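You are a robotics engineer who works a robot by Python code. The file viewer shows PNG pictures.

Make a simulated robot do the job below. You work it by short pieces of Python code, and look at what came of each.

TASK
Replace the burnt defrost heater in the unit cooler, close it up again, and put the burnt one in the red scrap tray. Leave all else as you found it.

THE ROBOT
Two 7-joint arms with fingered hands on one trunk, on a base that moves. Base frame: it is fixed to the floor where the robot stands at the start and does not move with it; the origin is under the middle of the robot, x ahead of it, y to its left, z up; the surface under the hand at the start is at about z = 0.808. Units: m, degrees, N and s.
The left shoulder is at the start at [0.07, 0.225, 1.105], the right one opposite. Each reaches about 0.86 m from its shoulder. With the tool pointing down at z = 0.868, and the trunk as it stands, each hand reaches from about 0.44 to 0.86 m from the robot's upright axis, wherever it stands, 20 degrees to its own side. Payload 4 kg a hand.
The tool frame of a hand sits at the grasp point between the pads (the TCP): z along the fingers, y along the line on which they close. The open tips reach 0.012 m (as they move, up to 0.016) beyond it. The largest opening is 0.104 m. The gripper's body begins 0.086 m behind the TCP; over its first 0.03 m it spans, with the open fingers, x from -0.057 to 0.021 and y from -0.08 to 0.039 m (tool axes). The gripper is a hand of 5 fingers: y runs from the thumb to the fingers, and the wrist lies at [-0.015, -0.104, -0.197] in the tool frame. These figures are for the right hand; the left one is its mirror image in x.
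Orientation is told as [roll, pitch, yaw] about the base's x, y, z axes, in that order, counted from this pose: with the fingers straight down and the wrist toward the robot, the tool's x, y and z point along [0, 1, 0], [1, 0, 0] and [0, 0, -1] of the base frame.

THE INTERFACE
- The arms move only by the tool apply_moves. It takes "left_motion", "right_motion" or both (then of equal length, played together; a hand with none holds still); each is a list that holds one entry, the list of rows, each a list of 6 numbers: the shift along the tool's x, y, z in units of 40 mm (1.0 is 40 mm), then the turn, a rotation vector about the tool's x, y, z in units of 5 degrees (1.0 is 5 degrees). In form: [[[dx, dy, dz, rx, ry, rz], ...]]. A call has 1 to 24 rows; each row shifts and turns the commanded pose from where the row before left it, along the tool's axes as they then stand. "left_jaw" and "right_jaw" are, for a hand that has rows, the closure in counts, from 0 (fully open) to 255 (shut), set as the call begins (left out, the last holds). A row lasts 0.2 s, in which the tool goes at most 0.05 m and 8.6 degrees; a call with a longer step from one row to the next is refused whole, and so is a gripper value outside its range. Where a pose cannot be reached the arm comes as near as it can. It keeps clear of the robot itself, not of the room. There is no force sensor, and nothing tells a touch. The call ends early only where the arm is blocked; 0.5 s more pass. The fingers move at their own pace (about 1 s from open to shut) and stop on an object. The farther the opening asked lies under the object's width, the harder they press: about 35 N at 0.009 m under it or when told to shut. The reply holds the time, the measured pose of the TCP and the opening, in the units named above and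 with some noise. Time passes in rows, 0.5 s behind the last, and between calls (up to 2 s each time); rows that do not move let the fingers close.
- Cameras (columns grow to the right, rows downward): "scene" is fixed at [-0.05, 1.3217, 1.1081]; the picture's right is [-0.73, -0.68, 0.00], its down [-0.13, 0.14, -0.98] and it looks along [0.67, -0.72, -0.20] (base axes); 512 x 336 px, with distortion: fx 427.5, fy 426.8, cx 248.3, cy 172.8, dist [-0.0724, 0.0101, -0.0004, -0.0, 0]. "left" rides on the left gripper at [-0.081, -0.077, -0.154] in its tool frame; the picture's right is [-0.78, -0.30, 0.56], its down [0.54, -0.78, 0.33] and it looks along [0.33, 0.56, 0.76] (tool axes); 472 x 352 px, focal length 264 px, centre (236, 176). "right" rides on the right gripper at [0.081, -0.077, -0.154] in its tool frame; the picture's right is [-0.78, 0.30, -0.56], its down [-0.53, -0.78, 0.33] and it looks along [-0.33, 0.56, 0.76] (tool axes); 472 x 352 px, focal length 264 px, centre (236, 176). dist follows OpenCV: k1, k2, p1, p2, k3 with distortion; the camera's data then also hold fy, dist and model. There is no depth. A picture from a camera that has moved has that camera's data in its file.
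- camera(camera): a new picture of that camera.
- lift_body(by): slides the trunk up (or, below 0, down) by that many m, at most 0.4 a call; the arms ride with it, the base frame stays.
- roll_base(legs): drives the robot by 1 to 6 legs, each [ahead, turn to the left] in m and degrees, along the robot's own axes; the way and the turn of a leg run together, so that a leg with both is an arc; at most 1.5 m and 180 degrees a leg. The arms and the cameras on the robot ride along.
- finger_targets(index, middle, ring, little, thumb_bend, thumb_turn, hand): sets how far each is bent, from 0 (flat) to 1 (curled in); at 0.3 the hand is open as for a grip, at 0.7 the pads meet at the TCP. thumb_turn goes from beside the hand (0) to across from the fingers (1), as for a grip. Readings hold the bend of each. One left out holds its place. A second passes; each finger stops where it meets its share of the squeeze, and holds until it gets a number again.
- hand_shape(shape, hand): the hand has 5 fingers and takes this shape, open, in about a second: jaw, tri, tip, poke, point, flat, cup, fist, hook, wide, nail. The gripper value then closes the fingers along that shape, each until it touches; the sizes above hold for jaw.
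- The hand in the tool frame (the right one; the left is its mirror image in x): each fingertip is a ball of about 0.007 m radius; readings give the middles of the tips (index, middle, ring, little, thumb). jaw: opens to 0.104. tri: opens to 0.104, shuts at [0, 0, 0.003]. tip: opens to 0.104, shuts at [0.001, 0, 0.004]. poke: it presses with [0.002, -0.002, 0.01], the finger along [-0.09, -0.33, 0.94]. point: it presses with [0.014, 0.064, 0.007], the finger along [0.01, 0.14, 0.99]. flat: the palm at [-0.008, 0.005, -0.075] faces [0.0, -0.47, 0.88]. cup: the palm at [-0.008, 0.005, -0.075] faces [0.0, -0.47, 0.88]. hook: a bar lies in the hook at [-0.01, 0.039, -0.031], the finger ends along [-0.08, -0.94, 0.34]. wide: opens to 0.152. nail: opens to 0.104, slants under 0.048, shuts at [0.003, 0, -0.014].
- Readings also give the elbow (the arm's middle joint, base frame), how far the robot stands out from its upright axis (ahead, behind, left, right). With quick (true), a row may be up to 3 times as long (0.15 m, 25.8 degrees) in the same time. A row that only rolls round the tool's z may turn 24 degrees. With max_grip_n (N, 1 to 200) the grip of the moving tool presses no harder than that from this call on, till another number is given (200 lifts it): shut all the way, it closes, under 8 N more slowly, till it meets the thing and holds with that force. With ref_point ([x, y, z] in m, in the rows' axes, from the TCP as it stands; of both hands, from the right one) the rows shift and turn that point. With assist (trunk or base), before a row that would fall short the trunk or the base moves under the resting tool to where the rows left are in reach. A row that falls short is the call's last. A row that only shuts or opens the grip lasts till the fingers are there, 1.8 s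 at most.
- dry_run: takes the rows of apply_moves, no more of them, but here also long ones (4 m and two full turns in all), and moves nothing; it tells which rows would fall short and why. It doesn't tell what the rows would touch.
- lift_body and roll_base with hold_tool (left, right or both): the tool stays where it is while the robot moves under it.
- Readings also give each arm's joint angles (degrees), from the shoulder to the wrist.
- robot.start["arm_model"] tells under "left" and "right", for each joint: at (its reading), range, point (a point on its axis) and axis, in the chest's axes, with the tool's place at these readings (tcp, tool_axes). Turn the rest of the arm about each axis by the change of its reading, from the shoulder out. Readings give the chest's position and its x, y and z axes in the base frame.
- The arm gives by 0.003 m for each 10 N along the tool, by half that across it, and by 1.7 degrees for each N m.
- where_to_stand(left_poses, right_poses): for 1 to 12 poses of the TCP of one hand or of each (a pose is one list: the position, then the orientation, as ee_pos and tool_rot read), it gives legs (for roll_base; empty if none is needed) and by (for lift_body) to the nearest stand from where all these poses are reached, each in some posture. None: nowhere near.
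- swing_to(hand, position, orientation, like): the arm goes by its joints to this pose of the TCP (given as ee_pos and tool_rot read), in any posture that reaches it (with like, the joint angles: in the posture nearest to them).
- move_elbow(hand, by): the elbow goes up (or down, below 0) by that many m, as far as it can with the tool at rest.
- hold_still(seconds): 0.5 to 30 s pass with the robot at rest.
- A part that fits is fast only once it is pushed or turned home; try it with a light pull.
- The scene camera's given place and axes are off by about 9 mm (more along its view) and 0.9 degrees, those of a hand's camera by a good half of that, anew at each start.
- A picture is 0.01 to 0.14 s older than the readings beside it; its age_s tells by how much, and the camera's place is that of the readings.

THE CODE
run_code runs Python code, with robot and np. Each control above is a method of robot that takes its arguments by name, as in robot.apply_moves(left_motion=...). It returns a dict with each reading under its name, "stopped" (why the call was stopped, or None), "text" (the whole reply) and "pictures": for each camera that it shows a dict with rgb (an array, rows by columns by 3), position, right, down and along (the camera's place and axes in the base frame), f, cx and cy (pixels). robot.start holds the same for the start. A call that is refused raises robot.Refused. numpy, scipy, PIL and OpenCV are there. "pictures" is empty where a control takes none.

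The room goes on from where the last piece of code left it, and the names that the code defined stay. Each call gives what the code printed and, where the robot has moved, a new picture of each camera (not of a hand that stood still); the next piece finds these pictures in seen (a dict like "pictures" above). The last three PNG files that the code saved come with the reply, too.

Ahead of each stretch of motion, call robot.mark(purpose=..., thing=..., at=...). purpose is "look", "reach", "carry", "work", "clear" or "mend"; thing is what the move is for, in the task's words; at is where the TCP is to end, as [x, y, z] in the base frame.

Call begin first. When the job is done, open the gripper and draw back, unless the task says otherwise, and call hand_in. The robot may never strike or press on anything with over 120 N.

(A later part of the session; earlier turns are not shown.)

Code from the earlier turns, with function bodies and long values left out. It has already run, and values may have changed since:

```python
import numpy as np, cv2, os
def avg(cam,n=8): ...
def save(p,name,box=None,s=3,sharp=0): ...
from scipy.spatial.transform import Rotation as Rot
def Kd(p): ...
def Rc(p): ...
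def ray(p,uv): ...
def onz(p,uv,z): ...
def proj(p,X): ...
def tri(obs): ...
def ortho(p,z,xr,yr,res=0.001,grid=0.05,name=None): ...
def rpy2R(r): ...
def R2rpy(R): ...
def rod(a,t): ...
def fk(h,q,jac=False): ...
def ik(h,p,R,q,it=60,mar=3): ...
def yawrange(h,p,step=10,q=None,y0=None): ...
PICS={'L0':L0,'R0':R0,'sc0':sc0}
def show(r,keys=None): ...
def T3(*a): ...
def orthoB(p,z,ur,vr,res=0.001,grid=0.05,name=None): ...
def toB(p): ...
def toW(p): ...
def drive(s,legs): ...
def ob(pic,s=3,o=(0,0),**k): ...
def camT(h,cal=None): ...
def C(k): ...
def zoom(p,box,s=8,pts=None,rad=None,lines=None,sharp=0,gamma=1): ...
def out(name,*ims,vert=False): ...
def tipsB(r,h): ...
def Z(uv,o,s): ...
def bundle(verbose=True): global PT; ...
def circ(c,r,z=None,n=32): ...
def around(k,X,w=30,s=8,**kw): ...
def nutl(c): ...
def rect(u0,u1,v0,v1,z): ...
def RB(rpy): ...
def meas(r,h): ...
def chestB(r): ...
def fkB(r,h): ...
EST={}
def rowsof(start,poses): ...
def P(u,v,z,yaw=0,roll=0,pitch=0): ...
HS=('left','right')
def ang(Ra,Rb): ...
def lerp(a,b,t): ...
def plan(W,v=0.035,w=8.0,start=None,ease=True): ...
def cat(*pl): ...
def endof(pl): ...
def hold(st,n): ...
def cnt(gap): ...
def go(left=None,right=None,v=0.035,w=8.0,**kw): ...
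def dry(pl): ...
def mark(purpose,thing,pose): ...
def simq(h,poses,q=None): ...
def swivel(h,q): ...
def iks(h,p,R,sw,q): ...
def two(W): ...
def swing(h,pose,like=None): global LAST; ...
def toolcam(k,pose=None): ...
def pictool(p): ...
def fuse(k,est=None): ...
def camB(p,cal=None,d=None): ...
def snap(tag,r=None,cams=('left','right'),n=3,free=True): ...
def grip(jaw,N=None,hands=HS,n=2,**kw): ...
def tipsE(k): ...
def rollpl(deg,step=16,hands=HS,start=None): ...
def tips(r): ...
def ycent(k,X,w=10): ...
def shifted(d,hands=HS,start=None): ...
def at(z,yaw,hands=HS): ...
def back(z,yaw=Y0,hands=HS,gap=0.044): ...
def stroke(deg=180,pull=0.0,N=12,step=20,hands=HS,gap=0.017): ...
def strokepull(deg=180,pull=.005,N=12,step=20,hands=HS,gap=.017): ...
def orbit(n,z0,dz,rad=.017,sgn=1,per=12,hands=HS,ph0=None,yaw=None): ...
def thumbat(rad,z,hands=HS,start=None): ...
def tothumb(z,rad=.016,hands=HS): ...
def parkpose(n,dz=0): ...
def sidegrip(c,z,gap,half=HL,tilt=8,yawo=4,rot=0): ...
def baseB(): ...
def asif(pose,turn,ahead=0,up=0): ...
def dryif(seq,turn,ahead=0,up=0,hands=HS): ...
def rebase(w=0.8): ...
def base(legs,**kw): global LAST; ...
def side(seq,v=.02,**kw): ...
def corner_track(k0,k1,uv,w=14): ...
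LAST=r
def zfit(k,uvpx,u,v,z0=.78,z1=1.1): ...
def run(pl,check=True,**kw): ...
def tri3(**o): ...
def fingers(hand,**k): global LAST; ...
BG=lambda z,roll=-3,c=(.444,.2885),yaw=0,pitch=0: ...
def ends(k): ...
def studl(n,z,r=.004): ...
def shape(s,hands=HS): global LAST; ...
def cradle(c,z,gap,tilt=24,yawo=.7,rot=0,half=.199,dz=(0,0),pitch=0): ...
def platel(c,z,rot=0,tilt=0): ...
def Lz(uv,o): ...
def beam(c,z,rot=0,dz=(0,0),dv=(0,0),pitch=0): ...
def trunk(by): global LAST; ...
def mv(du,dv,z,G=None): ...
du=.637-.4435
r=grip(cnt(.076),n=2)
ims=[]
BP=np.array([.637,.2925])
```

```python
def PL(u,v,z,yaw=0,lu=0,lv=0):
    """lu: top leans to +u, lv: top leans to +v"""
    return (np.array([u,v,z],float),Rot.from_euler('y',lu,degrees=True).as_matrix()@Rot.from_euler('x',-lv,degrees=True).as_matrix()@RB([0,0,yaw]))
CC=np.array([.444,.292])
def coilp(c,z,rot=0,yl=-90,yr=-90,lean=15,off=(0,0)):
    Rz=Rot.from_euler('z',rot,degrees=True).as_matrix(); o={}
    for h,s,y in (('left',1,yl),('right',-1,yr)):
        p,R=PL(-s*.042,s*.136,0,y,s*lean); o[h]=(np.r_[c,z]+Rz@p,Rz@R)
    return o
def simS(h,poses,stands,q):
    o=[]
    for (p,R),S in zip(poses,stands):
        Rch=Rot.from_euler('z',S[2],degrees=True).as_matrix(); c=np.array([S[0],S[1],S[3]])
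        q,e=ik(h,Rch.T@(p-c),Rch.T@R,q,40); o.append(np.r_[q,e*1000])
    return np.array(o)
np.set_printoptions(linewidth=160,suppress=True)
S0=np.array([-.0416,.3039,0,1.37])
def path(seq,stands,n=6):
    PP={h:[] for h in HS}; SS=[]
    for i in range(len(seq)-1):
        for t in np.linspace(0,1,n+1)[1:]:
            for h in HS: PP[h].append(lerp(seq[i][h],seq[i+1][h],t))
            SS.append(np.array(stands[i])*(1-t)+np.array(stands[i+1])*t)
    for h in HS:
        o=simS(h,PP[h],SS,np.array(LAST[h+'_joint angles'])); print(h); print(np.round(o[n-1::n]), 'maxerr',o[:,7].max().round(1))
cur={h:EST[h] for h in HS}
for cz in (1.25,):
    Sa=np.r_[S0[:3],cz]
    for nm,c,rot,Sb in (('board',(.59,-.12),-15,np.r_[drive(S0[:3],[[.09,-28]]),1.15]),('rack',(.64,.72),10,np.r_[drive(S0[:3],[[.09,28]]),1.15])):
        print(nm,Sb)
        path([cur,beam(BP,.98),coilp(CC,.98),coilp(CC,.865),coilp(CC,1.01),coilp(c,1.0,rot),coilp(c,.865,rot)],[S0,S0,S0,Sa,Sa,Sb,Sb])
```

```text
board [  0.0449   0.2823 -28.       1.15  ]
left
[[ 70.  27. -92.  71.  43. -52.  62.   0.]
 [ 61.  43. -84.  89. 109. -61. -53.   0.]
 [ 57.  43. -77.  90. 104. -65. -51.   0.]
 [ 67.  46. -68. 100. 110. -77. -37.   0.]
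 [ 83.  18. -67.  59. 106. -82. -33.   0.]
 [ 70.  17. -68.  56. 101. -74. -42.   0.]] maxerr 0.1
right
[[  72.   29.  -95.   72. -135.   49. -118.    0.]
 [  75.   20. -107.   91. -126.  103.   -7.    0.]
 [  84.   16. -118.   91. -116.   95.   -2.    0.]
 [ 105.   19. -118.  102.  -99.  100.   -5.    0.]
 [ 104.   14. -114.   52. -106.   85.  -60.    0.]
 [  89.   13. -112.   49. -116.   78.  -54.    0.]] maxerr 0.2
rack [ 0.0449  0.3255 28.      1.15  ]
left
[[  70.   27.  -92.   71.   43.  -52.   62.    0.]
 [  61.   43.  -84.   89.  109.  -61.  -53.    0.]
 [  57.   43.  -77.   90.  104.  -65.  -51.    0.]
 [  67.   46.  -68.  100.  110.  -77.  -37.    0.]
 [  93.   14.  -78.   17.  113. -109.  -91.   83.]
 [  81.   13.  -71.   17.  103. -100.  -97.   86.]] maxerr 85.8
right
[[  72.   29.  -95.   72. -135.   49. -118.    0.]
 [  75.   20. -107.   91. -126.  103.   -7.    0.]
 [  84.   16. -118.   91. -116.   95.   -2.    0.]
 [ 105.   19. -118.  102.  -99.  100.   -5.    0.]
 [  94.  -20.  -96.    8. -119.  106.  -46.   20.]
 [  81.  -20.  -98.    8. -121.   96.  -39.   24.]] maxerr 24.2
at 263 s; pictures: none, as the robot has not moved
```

```python
cur={h:EST[h] for h in HS}
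up1={h:(cur[h][0]+[0,0,.085],cur[h][1]) for h in HS}
tg=coilp(CC,.975)
mid={h:(np.r_[.59,cur[h][0][1],.972],lerp(cur[h],tg[h],.25)[1]) for h in HS}
pl=plan({h:[up1[h],mid[h],tg[h]] for h in HS},v=.035)
n0=4
run({h:pl[h][:n0] for h in HS},quiet=True,free=False)
mark('reach','coil',coilp(CC,.865)['left'])
r=run({h:pl[h][n0:] for h in HS},jaw=cnt(.032)); show(r); tips(r)
snap(63,cams=('left','right','scene'))
out('a.png',*[cv2.resize(PICS[k]['rgb'],None,fx=2,fy=2,interpolation=cv2.INTER_CUBIC) for k in ('L63','R63')])
```

```text
l [0.4012 0.4287 0.9755] [-14.7  -0.2 -90.2] err mm [-0.8  0.7  0.5] [-0.2 -0.3 -0.2] gap 0.0287 bend [0.57, 0.93, 0.95, 0.96, 0.59]
r [0.4865 0.1565 0.9748] [ 14.8   0.  -89.8] err mm [ 0.5  0.5 -0.2] [-0.   0.2  0.2] gap 0.0299 bend [0.57, 0.93, 0.95, 0.96, 0.58]
stopped: None t 267.3
left [0.3129 0.4968 0.9755] [-14.7, -0.2, -79.3] gap 0.0287 bend [0.57, 0.93, 0.95, 0.96, 0.59, 1.0] q [71.9, 43.0, -100.7, 89.2, 119.2, -52.7, -57.7]
right [0.4481 0.2457 0.9748] [14.8, 0.0, -78.9] gap 0.0299 bend [0.57, 0.93, 0.95, 0.96, 0.58, 1.0] q [63.3, 21.4, -91.6, 90.8, -139.5, 111.1, -15.3]
base [-0.0999, 0.288, 11.0] chest [-0.0982, 0.2911, 1.3696]
   l tips mm [[-0.1, 23.1, 3.8], [9.1, -3.8, -47.6], [0.4, -24.5, 3.3]]
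   r tips mm [[-0.5, 23.2, 4.7], [-9.2, -3.9, -46.9], [-0.1, -24.2, 2.8]]
at 267 s; pictures: scene, right, left, a.png
```

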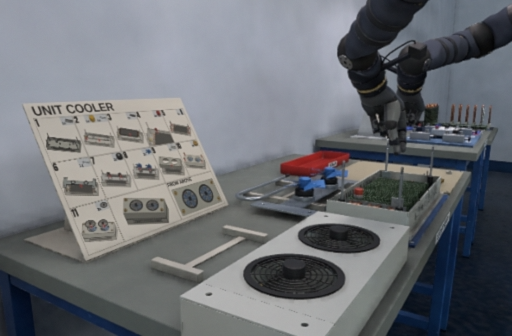

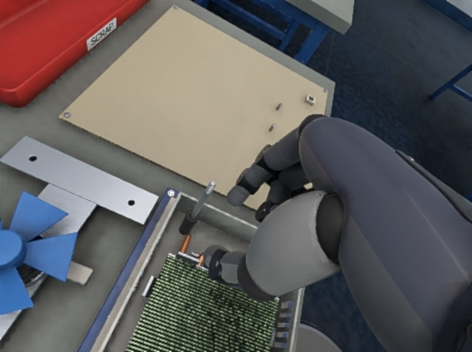

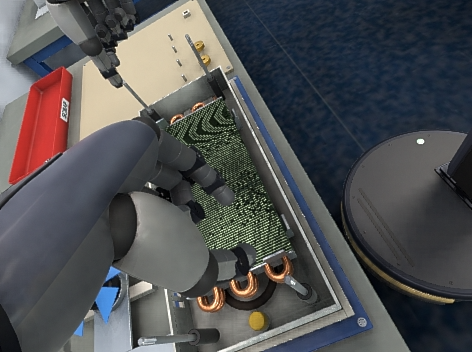

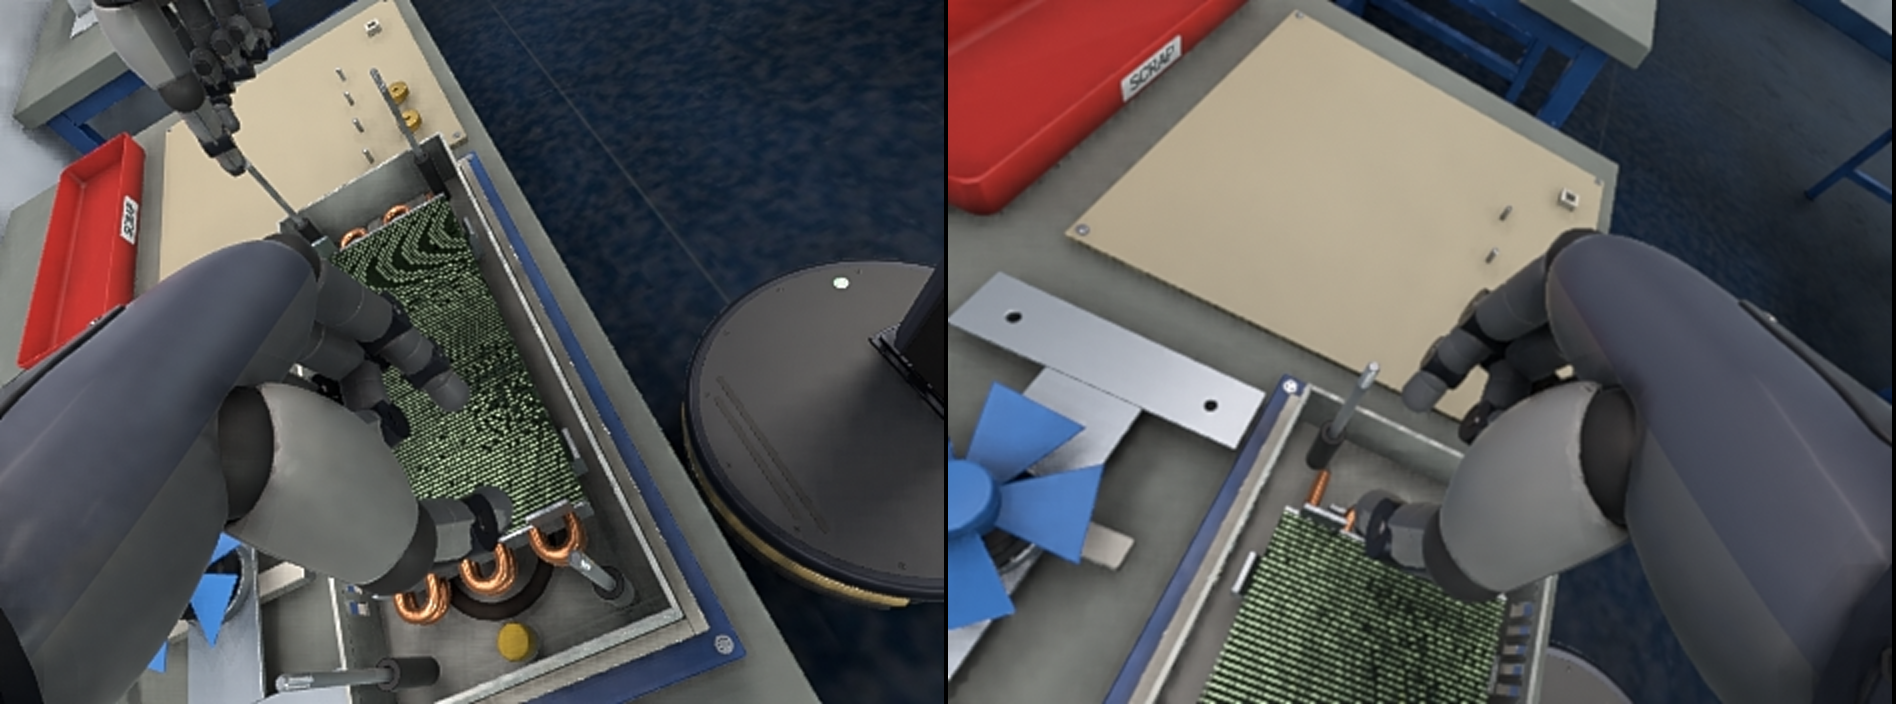

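```python
def ear(u0,u1,v,zt=.869,zb=.853,t=.0012):
    return [[[u0,v-t,zt],[u1,v-t,zt],[u1,v+t,zt],[u0,v+t,zt],[u0,v-t,zt]],[[u0,v-t,zt],[u0,v-t,zb],[u1,v-t,zb],[u1,v-t,zt]],[[u0,v+t,zt],[u0,v+t,zb],[u1,v+t,zb],[u1,v+t,zt]]]
EL=ear(.386,.411,.428); ER=ear(.478,.502,.156)
out('a.png',*[around(k,np.array([.398,.428,.862]),w=28,s=8,lines=EL,gamma=.7) for k in ('L63','L59','L56')],around('sc63',np.array([.398,.428,.862]),w=14,s=16,lines=EL))
out('b.png',*[around(k,np.array([.49,.156,.862]),w=22,s=10,lines=ER,gamma=.7) for k in ('R63','L63','R54')],around('sc63',np.array([.49,.156,.862]),w=11,s=20,lines=ER))
out('c.png',*[around(k,np.array([.398,.428,.862]),w=28,s=8,gamma=.7) for k in ('L63','L59')],*[around(k,np.array([.49,.156,.862]),w=22,s=10,gamma=.7) for k in ('R63','L63')])
```

```text
at 267 s; pictures: a.png, b.png, c.png
```

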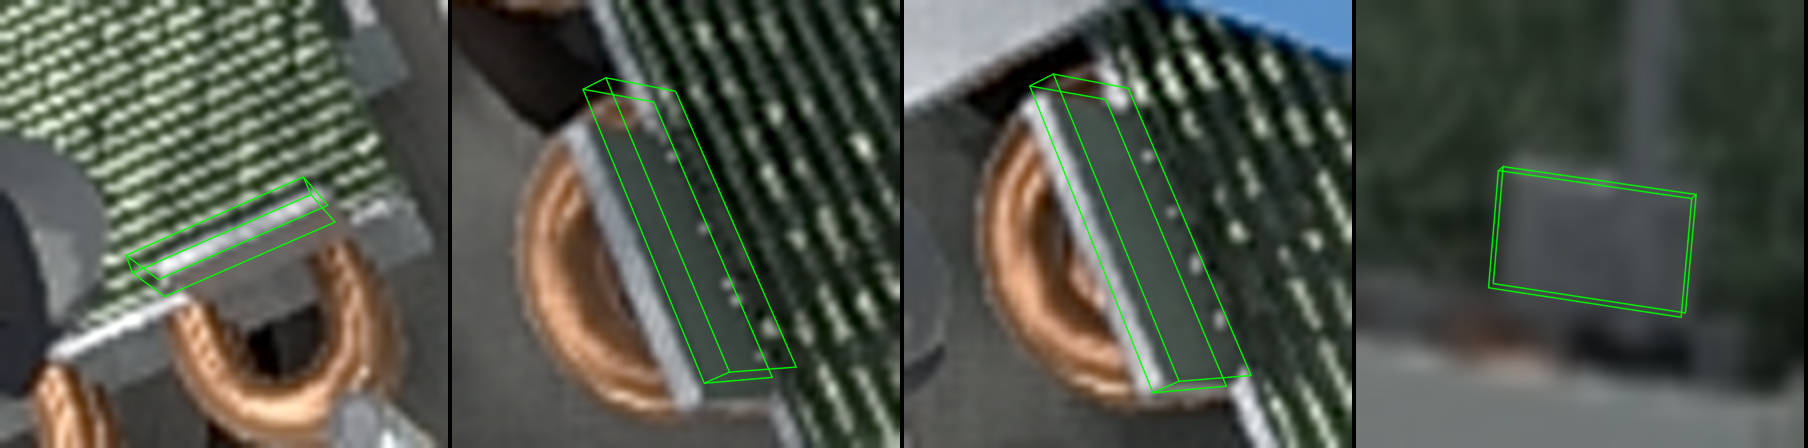

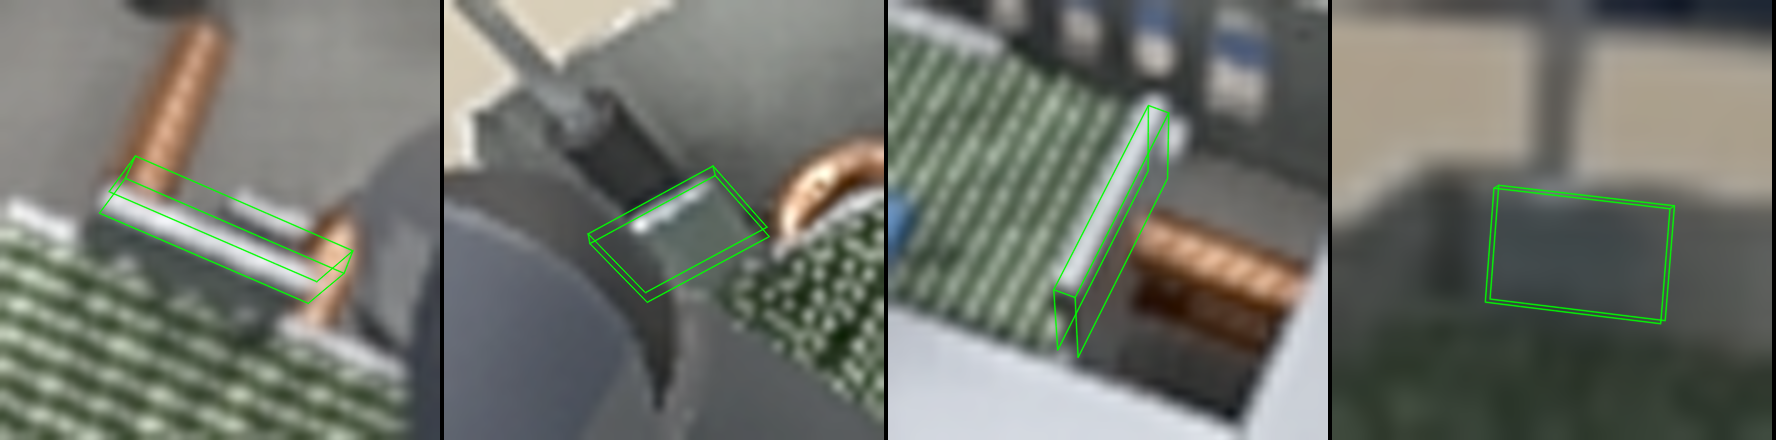

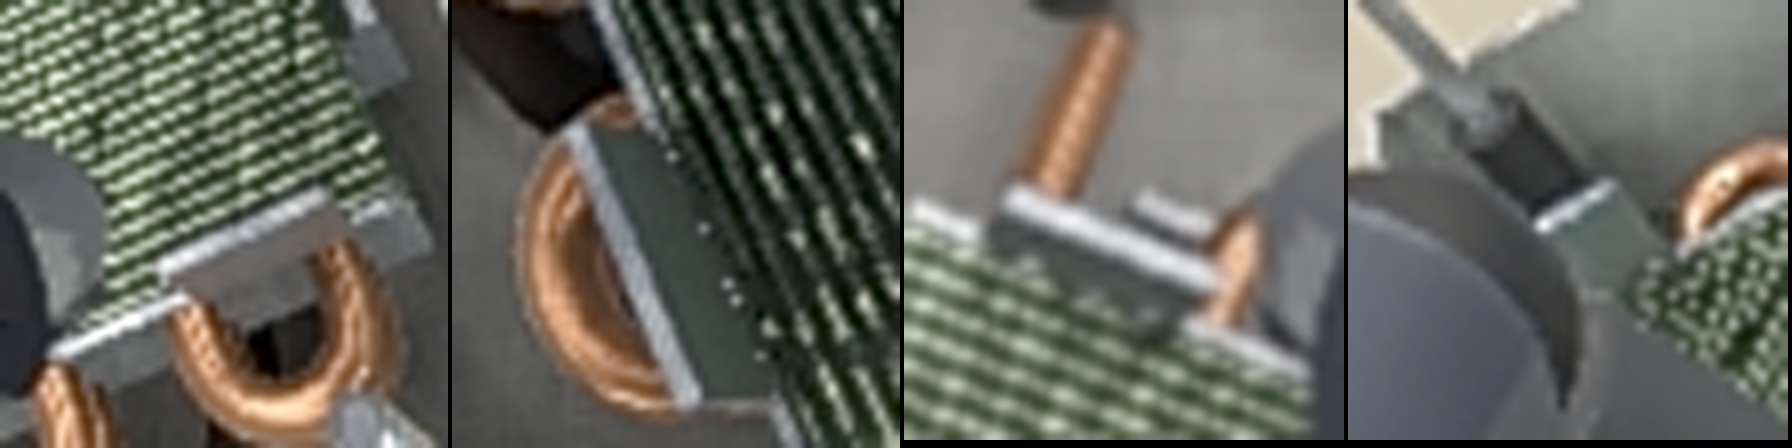

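```python
CC=np.array([.4435,.293])
def coilp(c,z,rot=0,yl=-90,yr=-90,lean=15,au=.044):
    Rz=Rot.from_euler('z',rot,degrees=True).as_matrix(); o={}
    for h,s,y in (('left',1,yl),('right',-1,yr)):
        p,R=PL(-s*au,s*.1358,0,y,s*lean); o[h]=(np.r_[c,z]+Rz@p,Rz@R)
    return o
CP=np.array([.56,-.125])
for ahead,turn in ((.085,-5),(.085,-10),(.05,-12)):
    print('== stand',drive(S0[:3],[[ahead,turn]]))
    dryif([coilp(CC,.975)],turn,ahead,0)
    for cz in (1.26,1.20):
        print(cz,end=' '); dryif([coilp(CC,.865),coilp(CC,1.0),coilp([.50,.1],1.0,2),coilp(CP,1.0,4)],turn,ahead,cz-1.37)
    for cz in (1.12,1.05):
        print(' heater',cz,end=' '); dryif([{'right':P(.444,.27,.98)},{'right':P(.444,.27,.82)},{'right':P(.444,.27,.98)},{'right':P(.81,-.11,.92)},{'right':P(.81,-.11,.82)},{'right':P(.79,.0,.92)},{'right':P(.764,.27,.92)},{'right':P(.764,.27,.825)}],turn,ahead,cz-1.37,hands=('right',))
```

```text
== stand [ 0.0433  0.3002 -5.    ]
turn -5 ahead 0.085: every row is in reach
1.26 turn -5 ahead 0.085: every row is in reach
1.2 turn -5 ahead 0.085: every row is in reach
 heater 1.12 turn -5 ahead 0.085: right hand would fall short: row 17, 18, 19 (row 17: joint 7 at its end (1 is at the shoulder); short by 0.035 m and 0.0 degrees; another posture of the arm reaches the last pose; with assist the robot looks for a place from which the rows are in reach)
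 heater 1.05 turn -5 ahead 0.085: right hand would fall short: row 17, 18, 19 (row 17: joint 7 at its end (1 is at the shoulder); short by 0.039 m and 1.0 degrees; another posture of the arm reaches the last pose; with assist the robot looks for a place from which the rows are in reach)
== stand [  0.043    0.2965 -10.    ]
turn -10 ahead 0.085: every row is in reach
1.26 turn -10 ahead 0.085: every row is in reach
1.2 turn -10 ahead 0.085: every row is in reach
 heater 1.12 turn -10 ahead 0.085: right hand would fall short: row 17, 18, 19 (row 17: joint 7 at its end (1 is at the shoulder); short by 0.042 m and 0.0 degrees; another posture of the arm reaches the last pose; with assist the robot looks for a place from which the rows are in reach)
 heater 1.05 turn -10 ahead 0.085: right hand would fall short: row 17, 18, 19 (row 17: joint 7 at its end (1 is at the shoulder); short by 0.048 m and 0.0 degrees; another posture of the arm reaches the last pose; with assist the robot looks for a place from which the rows are in reach)
== stand [  0.008    0.2987 -12.    ]
turn -12 ahead 0.05: every row is in reach
1.26 turn -12 ahead 0.05: every row is in reach
1.2 turn -12 ahead 0.05: every row is in reach
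 heater 1.12 turn -12 ahead 0.05: right hand would fall short: row 17, 18, 19, 20, 21, 22, 23, 24 (row 17: joint 7 at its end (1 is at the shoulder); short by 0.092 m and 0.0 degrees; no clear posture reaches the last pose from here; it does with the base 0.1 m ahead and 0.0 to the left; with assist the robot looks for a place from which the rows are in reach)
 heater 1.05 turn -12 ahead 0.05: right hand would fall short: row 17, 18, 19, 20, 21, 22, 23, 24 (row 17: joint 7 at its end (1 is at the shoulder); short by 0.096 m and 0.0 degrees; no clear posture reaches the last pose from here; it does with the base 0.1 m ahead and 0.0 to the left; it does with the tool turned by [28.0, -11.0, 0.0] degrees about the base axes; with assist the robot looks for a place from which the rows are in reach)
at 267 s; pictures: scene
```

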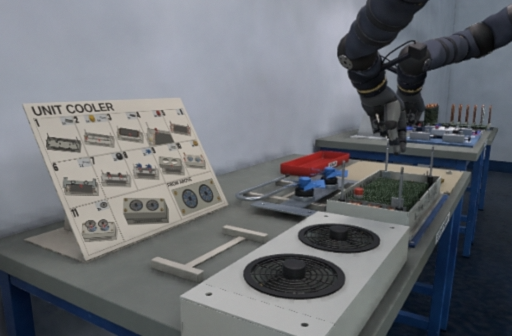

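```python
r=base([[.085,-5]],hold_tool='both'); show(r)
r=side([coilp(CC,.968)],v=.01)
r=trunk(-.072); rebase(.5); show(r); snap(64,cams=('left','right','scene'))
EL=ear(.385,.408,.4288,.8697,.853,.001); ER=ear(.479,.502,.1572,.8697,.853,.001)
ims=[]
for k,E,X in (('L64',EL,[.3965,.4288,.875]),('R64',ER,[.4905,.1572,.875])):
    T=tipsE(k)[[0,4]]; print(T)
    ims.append(around(k,np.array(X),w=75,s=6,lines=E+[circ([t[0],t[1],.861],.007,n=16) for t in T],pts=T,gamma=.7))
out('a.png',*ims)
```

```text
l [0.4027 0.4311 0.9749] err [0. 0. 0.]
r [0.4869 0.1567 0.9749] err [0. 0. 0.]
base [0.0449 0.3004 1.3696] -4.86 None
stopped: None t 270.0
left [0.3139 0.4995 0.9749] [-14.9, -0.2, -79.1] gap 0.0287 bend [0.57, 0.93, 0.95, 0.96, 0.59, 1.0] q [71.1, 58.9, -106.3, 111.6, 108.9, -42.0, -47.1]
right [0.4485 0.2459 0.9749] [15.1, 0.1, -79.2] gap 0.0299 bend [0.57, 0.93, 0.95, 0.96, 0.58, 1.0] q [64.0, 18.5, -98.9, 103.0, -135.6, 115.6, -3.2]
base [-0.0162, 0.3025, 5.8] chest [-0.0127, 0.3035, 1.3691]
l [0.3975 0.4278 0.9665] [-15.   -0.2 -90. ] err mm [-2.  -1.  -1.5] [-0.2 -0.  -0. ] gap 0.0287 bend [0.57, 0.93, 0.95, 0.96, 0.59]
r [0.4869 0.1564 0.9686] [ 15.2   0.  -90.1] err mm [-0.6 -0.8  0.6] [-0.  -0.2 -0.1] gap 0.0299 bend [0.57, 0.93, 0.95, 0.96, 0.58]
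l [0.3982 0.4266 0.8977] err [-0.8 -1.9  2.1]
r [0.486  0.1571 0.8972] err [-1.4  0.1  1. ]
chest 1.3702 -> 1.2977 None
stopped: None t 272.0
left [0.3103 0.4942 0.8977] [-14.9, -0.2, -79.1] gap 0.0287 bend [0.57, 0.93, 0.95, 0.96, 0.59, 1.0] q [70.7, 58.3, -107.1, 111.5, 108.3, -40.9, -46.9]
right [0.4475 0.2462 0.8972] [15.2, 0.1, -79.2] gap 0.0299 bend [0.57, 0.93, 0.95, 0.96, 0.58, 1.0] q [64.9, 17.9, -100.9, 102.1, -134.6, 113.9, -2.1]
base [-0.0162, 0.3025, 5.9] chest [-0.0143, 0.3031, 1.2977]
[[0.3964 0.4041 0.8937]
 [0.397  0.4517 0.894 ]]
[[0.4869 0.134  0.8927]
 [0.4868 0.1814 0.8947]]
at 272 s; pictures: scene, right, left, a.png
```

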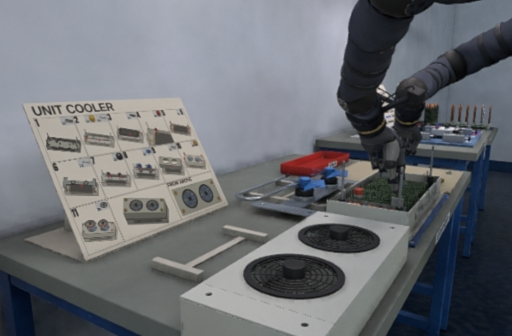

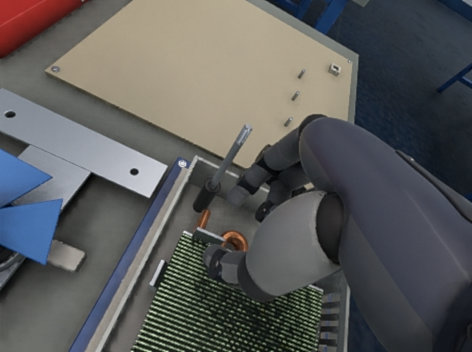

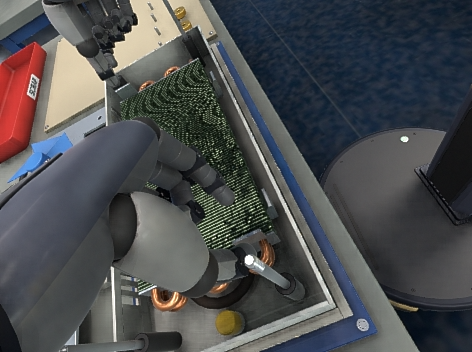

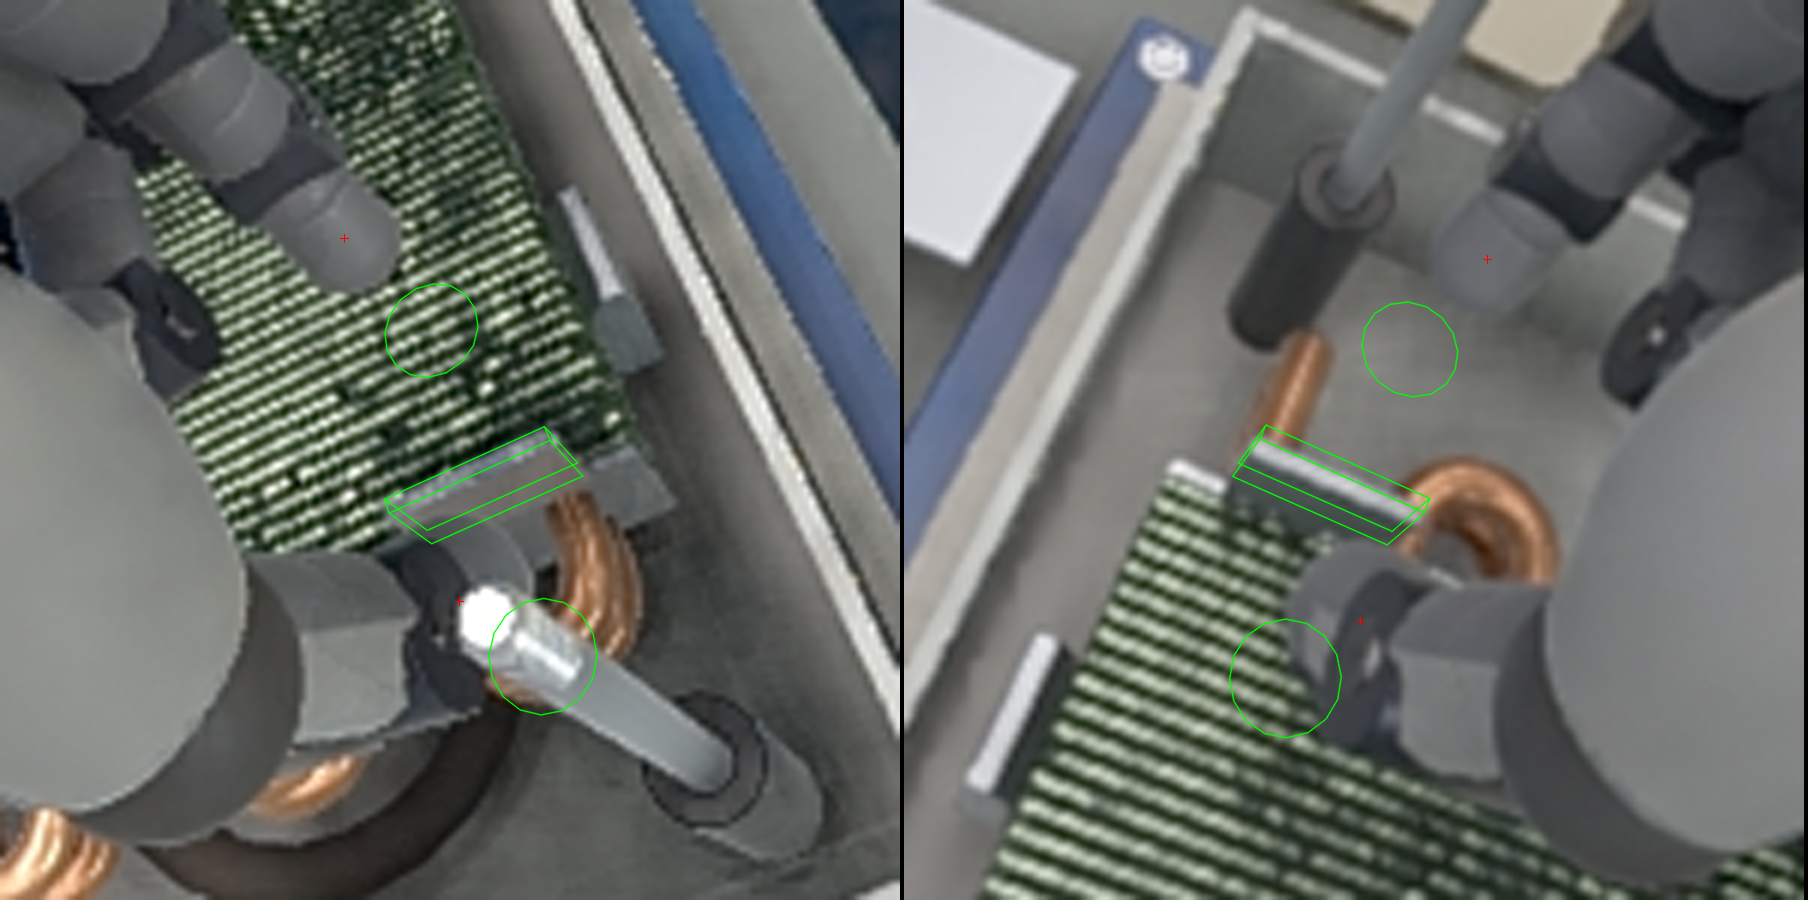

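```python
g=coilp(CC,.8657,au=.045)
seq=[g,coilp(CC,1.0,au=.045),coilp([.50,.1],1.0,2,au=.045),coilp(CP,1.0,4,au=.045)]
dry(plan({h:[s[h] for s in seq] for h in HS},v=.05))
r=side([g],v=.012); snap(65)
for k in ('L65','R65'): print(tipsE(k)[[0,4]])
r=grip(255,N=200,n=3); tips(r); snap(66,cams=('left','right','scene'),free=False)
ims=[]
for k,E,X in (('L66',EL,[.3965,.4288,.865]),('R66',ER,[.4905,.1572,.865])):
    T=tipsE(k)[[0,4]]; print(T)
    ims.append(around(k,np.array(X),w=50,s=9,lines=E,pts=T,gamma=.7))
out('a.png',*ims)
```

```text
every row is in reach
l [0.3974 0.4288 0.865 ] [-15.1   0.2 -90. ] err mm [-1.1 -0.  -0.7] [0.2 0.1 0. ] gap 0.0288 bend [0.57, 0.93, 0.95, 0.96, 0.59]
r [0.4881 0.1573 0.8653] [ 15.2   0.1 -90.1] err mm [-0.4  0.1 -0.4] [ 0.1 -0.2 -0.1] gap 0.0303 bend [0.57, 0.93, 0.95, 0.96, 0.58]
[[0.3961 0.4057 0.8612]
 [0.3968 0.4533 0.8617]]
[[0.4888 0.1341 0.8604]
 [0.4893 0.1807 0.863 ]]
l [0.3978 0.4291 0.8633] [-15.3   0.3 -90. ] err mm [-0.4  0.3 -2.2] [0.2 0.3 0. ] gap 0.0011 bend [0.71, 1.0, 1.0, 1.0, 0.69]
r [0.4894 0.1571 0.8651] [ 15.1   0.1 -90.1] err mm [ 1.  -0.2 -0.5] [ 0.1 -0.1 -0.1] gap 0.0002 bend [0.7, 1.0, 1.0, 1.0, 0.7]
   l tips mm [[-2.0, 4.3, 3.2], [9.5, -2.4, -59.2], [0.4, -6.7, 2.1]]
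   r tips mm [[2.2, 4.0, 4.1], [-9.5, -2.9, -57.1], [0.5, -8.1, 2.5]]
[[0.3943 0.4247 0.8612]
 [0.3969 0.4357 0.8617]]
[[0.4924 0.1526 0.8616]
 [0.4903 0.1647 0.8627]]
at 277 s; pictures: scene, right, left, a.png
```

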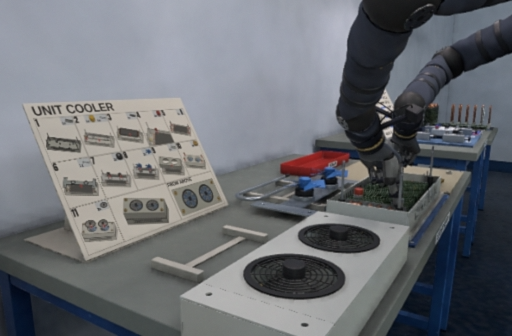

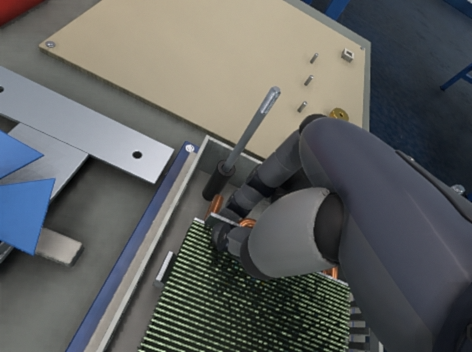

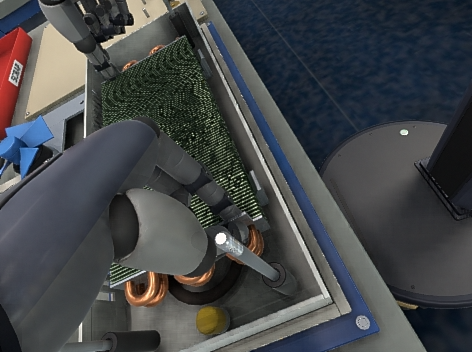

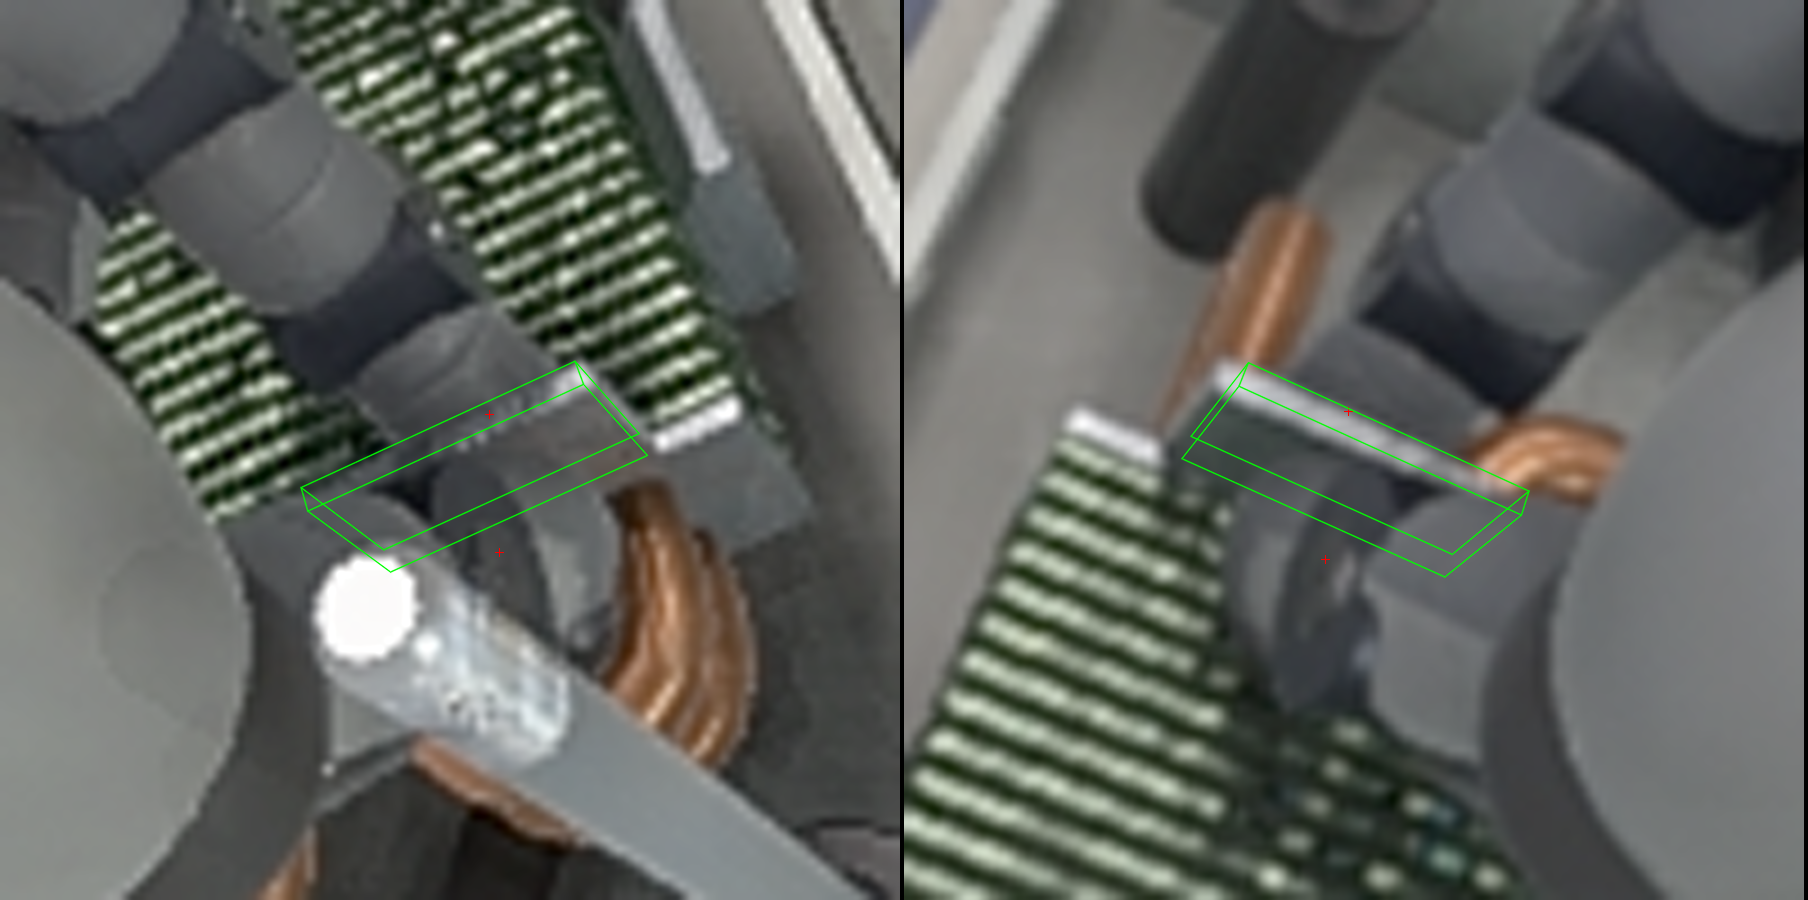

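```python
G0={h:EST[h] for h in HS}; print(G0)
mark('carry','coil',coilp(CP,.851,4)['left'])
r=side([mv(0,0,.886)],v=.007,free=False); tips(r); snap(67,cams=('left','right','scene'),free=False)
def cmp2(k0,k1,box,s):
    return [zoom(PICS[k],box,s,gamma=.7) for k in (k0,k1)]
out('a.png',*cmp2('L66','L67',(120,160,300,330),5))
out('b.png',*cmp2('R66','R67',(150,160,330,330),5))
out('c.png',*cmp2('sc66','sc67',(320,130,460,230),6))
```

```text
{'left': (array([0.3982, 0.4288, 0.8655]), array([[ 0.9658,  0.    , -0.2592],
       [ 0.0002, -1.    ,  0.0008],
       [-0.2592, -0.0009, -0.9658]])), 'right': (array([0.4884, 0.1572, 0.8656]), array([[ 0.9657, -0.0004,  0.2597],
       [-0.0005, -1.    ,  0.0003],
       [ 0.2597, -0.0004, -0.9657]]))}
l [0.3979 0.4283 0.8858] [-15.3   0.2 -90. ] err mm [-0.3 -0.5 -0.2] [0.1 0.3 0. ] gap 0.0012 bend [0.71, 1.0, 1.0, 1.0, 0.69]
r [0.4888 0.1587 0.8843] [ 15.1   0.  -90.1] err mm [ 0.4  1.5 -1.7] [-0.  -0.  -0.1] gap 0.0002 bend [0.7, 1.0, 1.0, 1.0, 0.69]
   l tips mm [[-2.0, 4.3, 3.2], [9.5, -2.4, -59.2], [-1.7, -7.2, 2.2]]
   r tips mm [[2.2, 4.0, 4.1], [-9.5, -2.9, -57.1], [1.1, -6.4, 2.4]]
at 278 s; pictures: scene, right, left, a.png, b.png, c.png
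```

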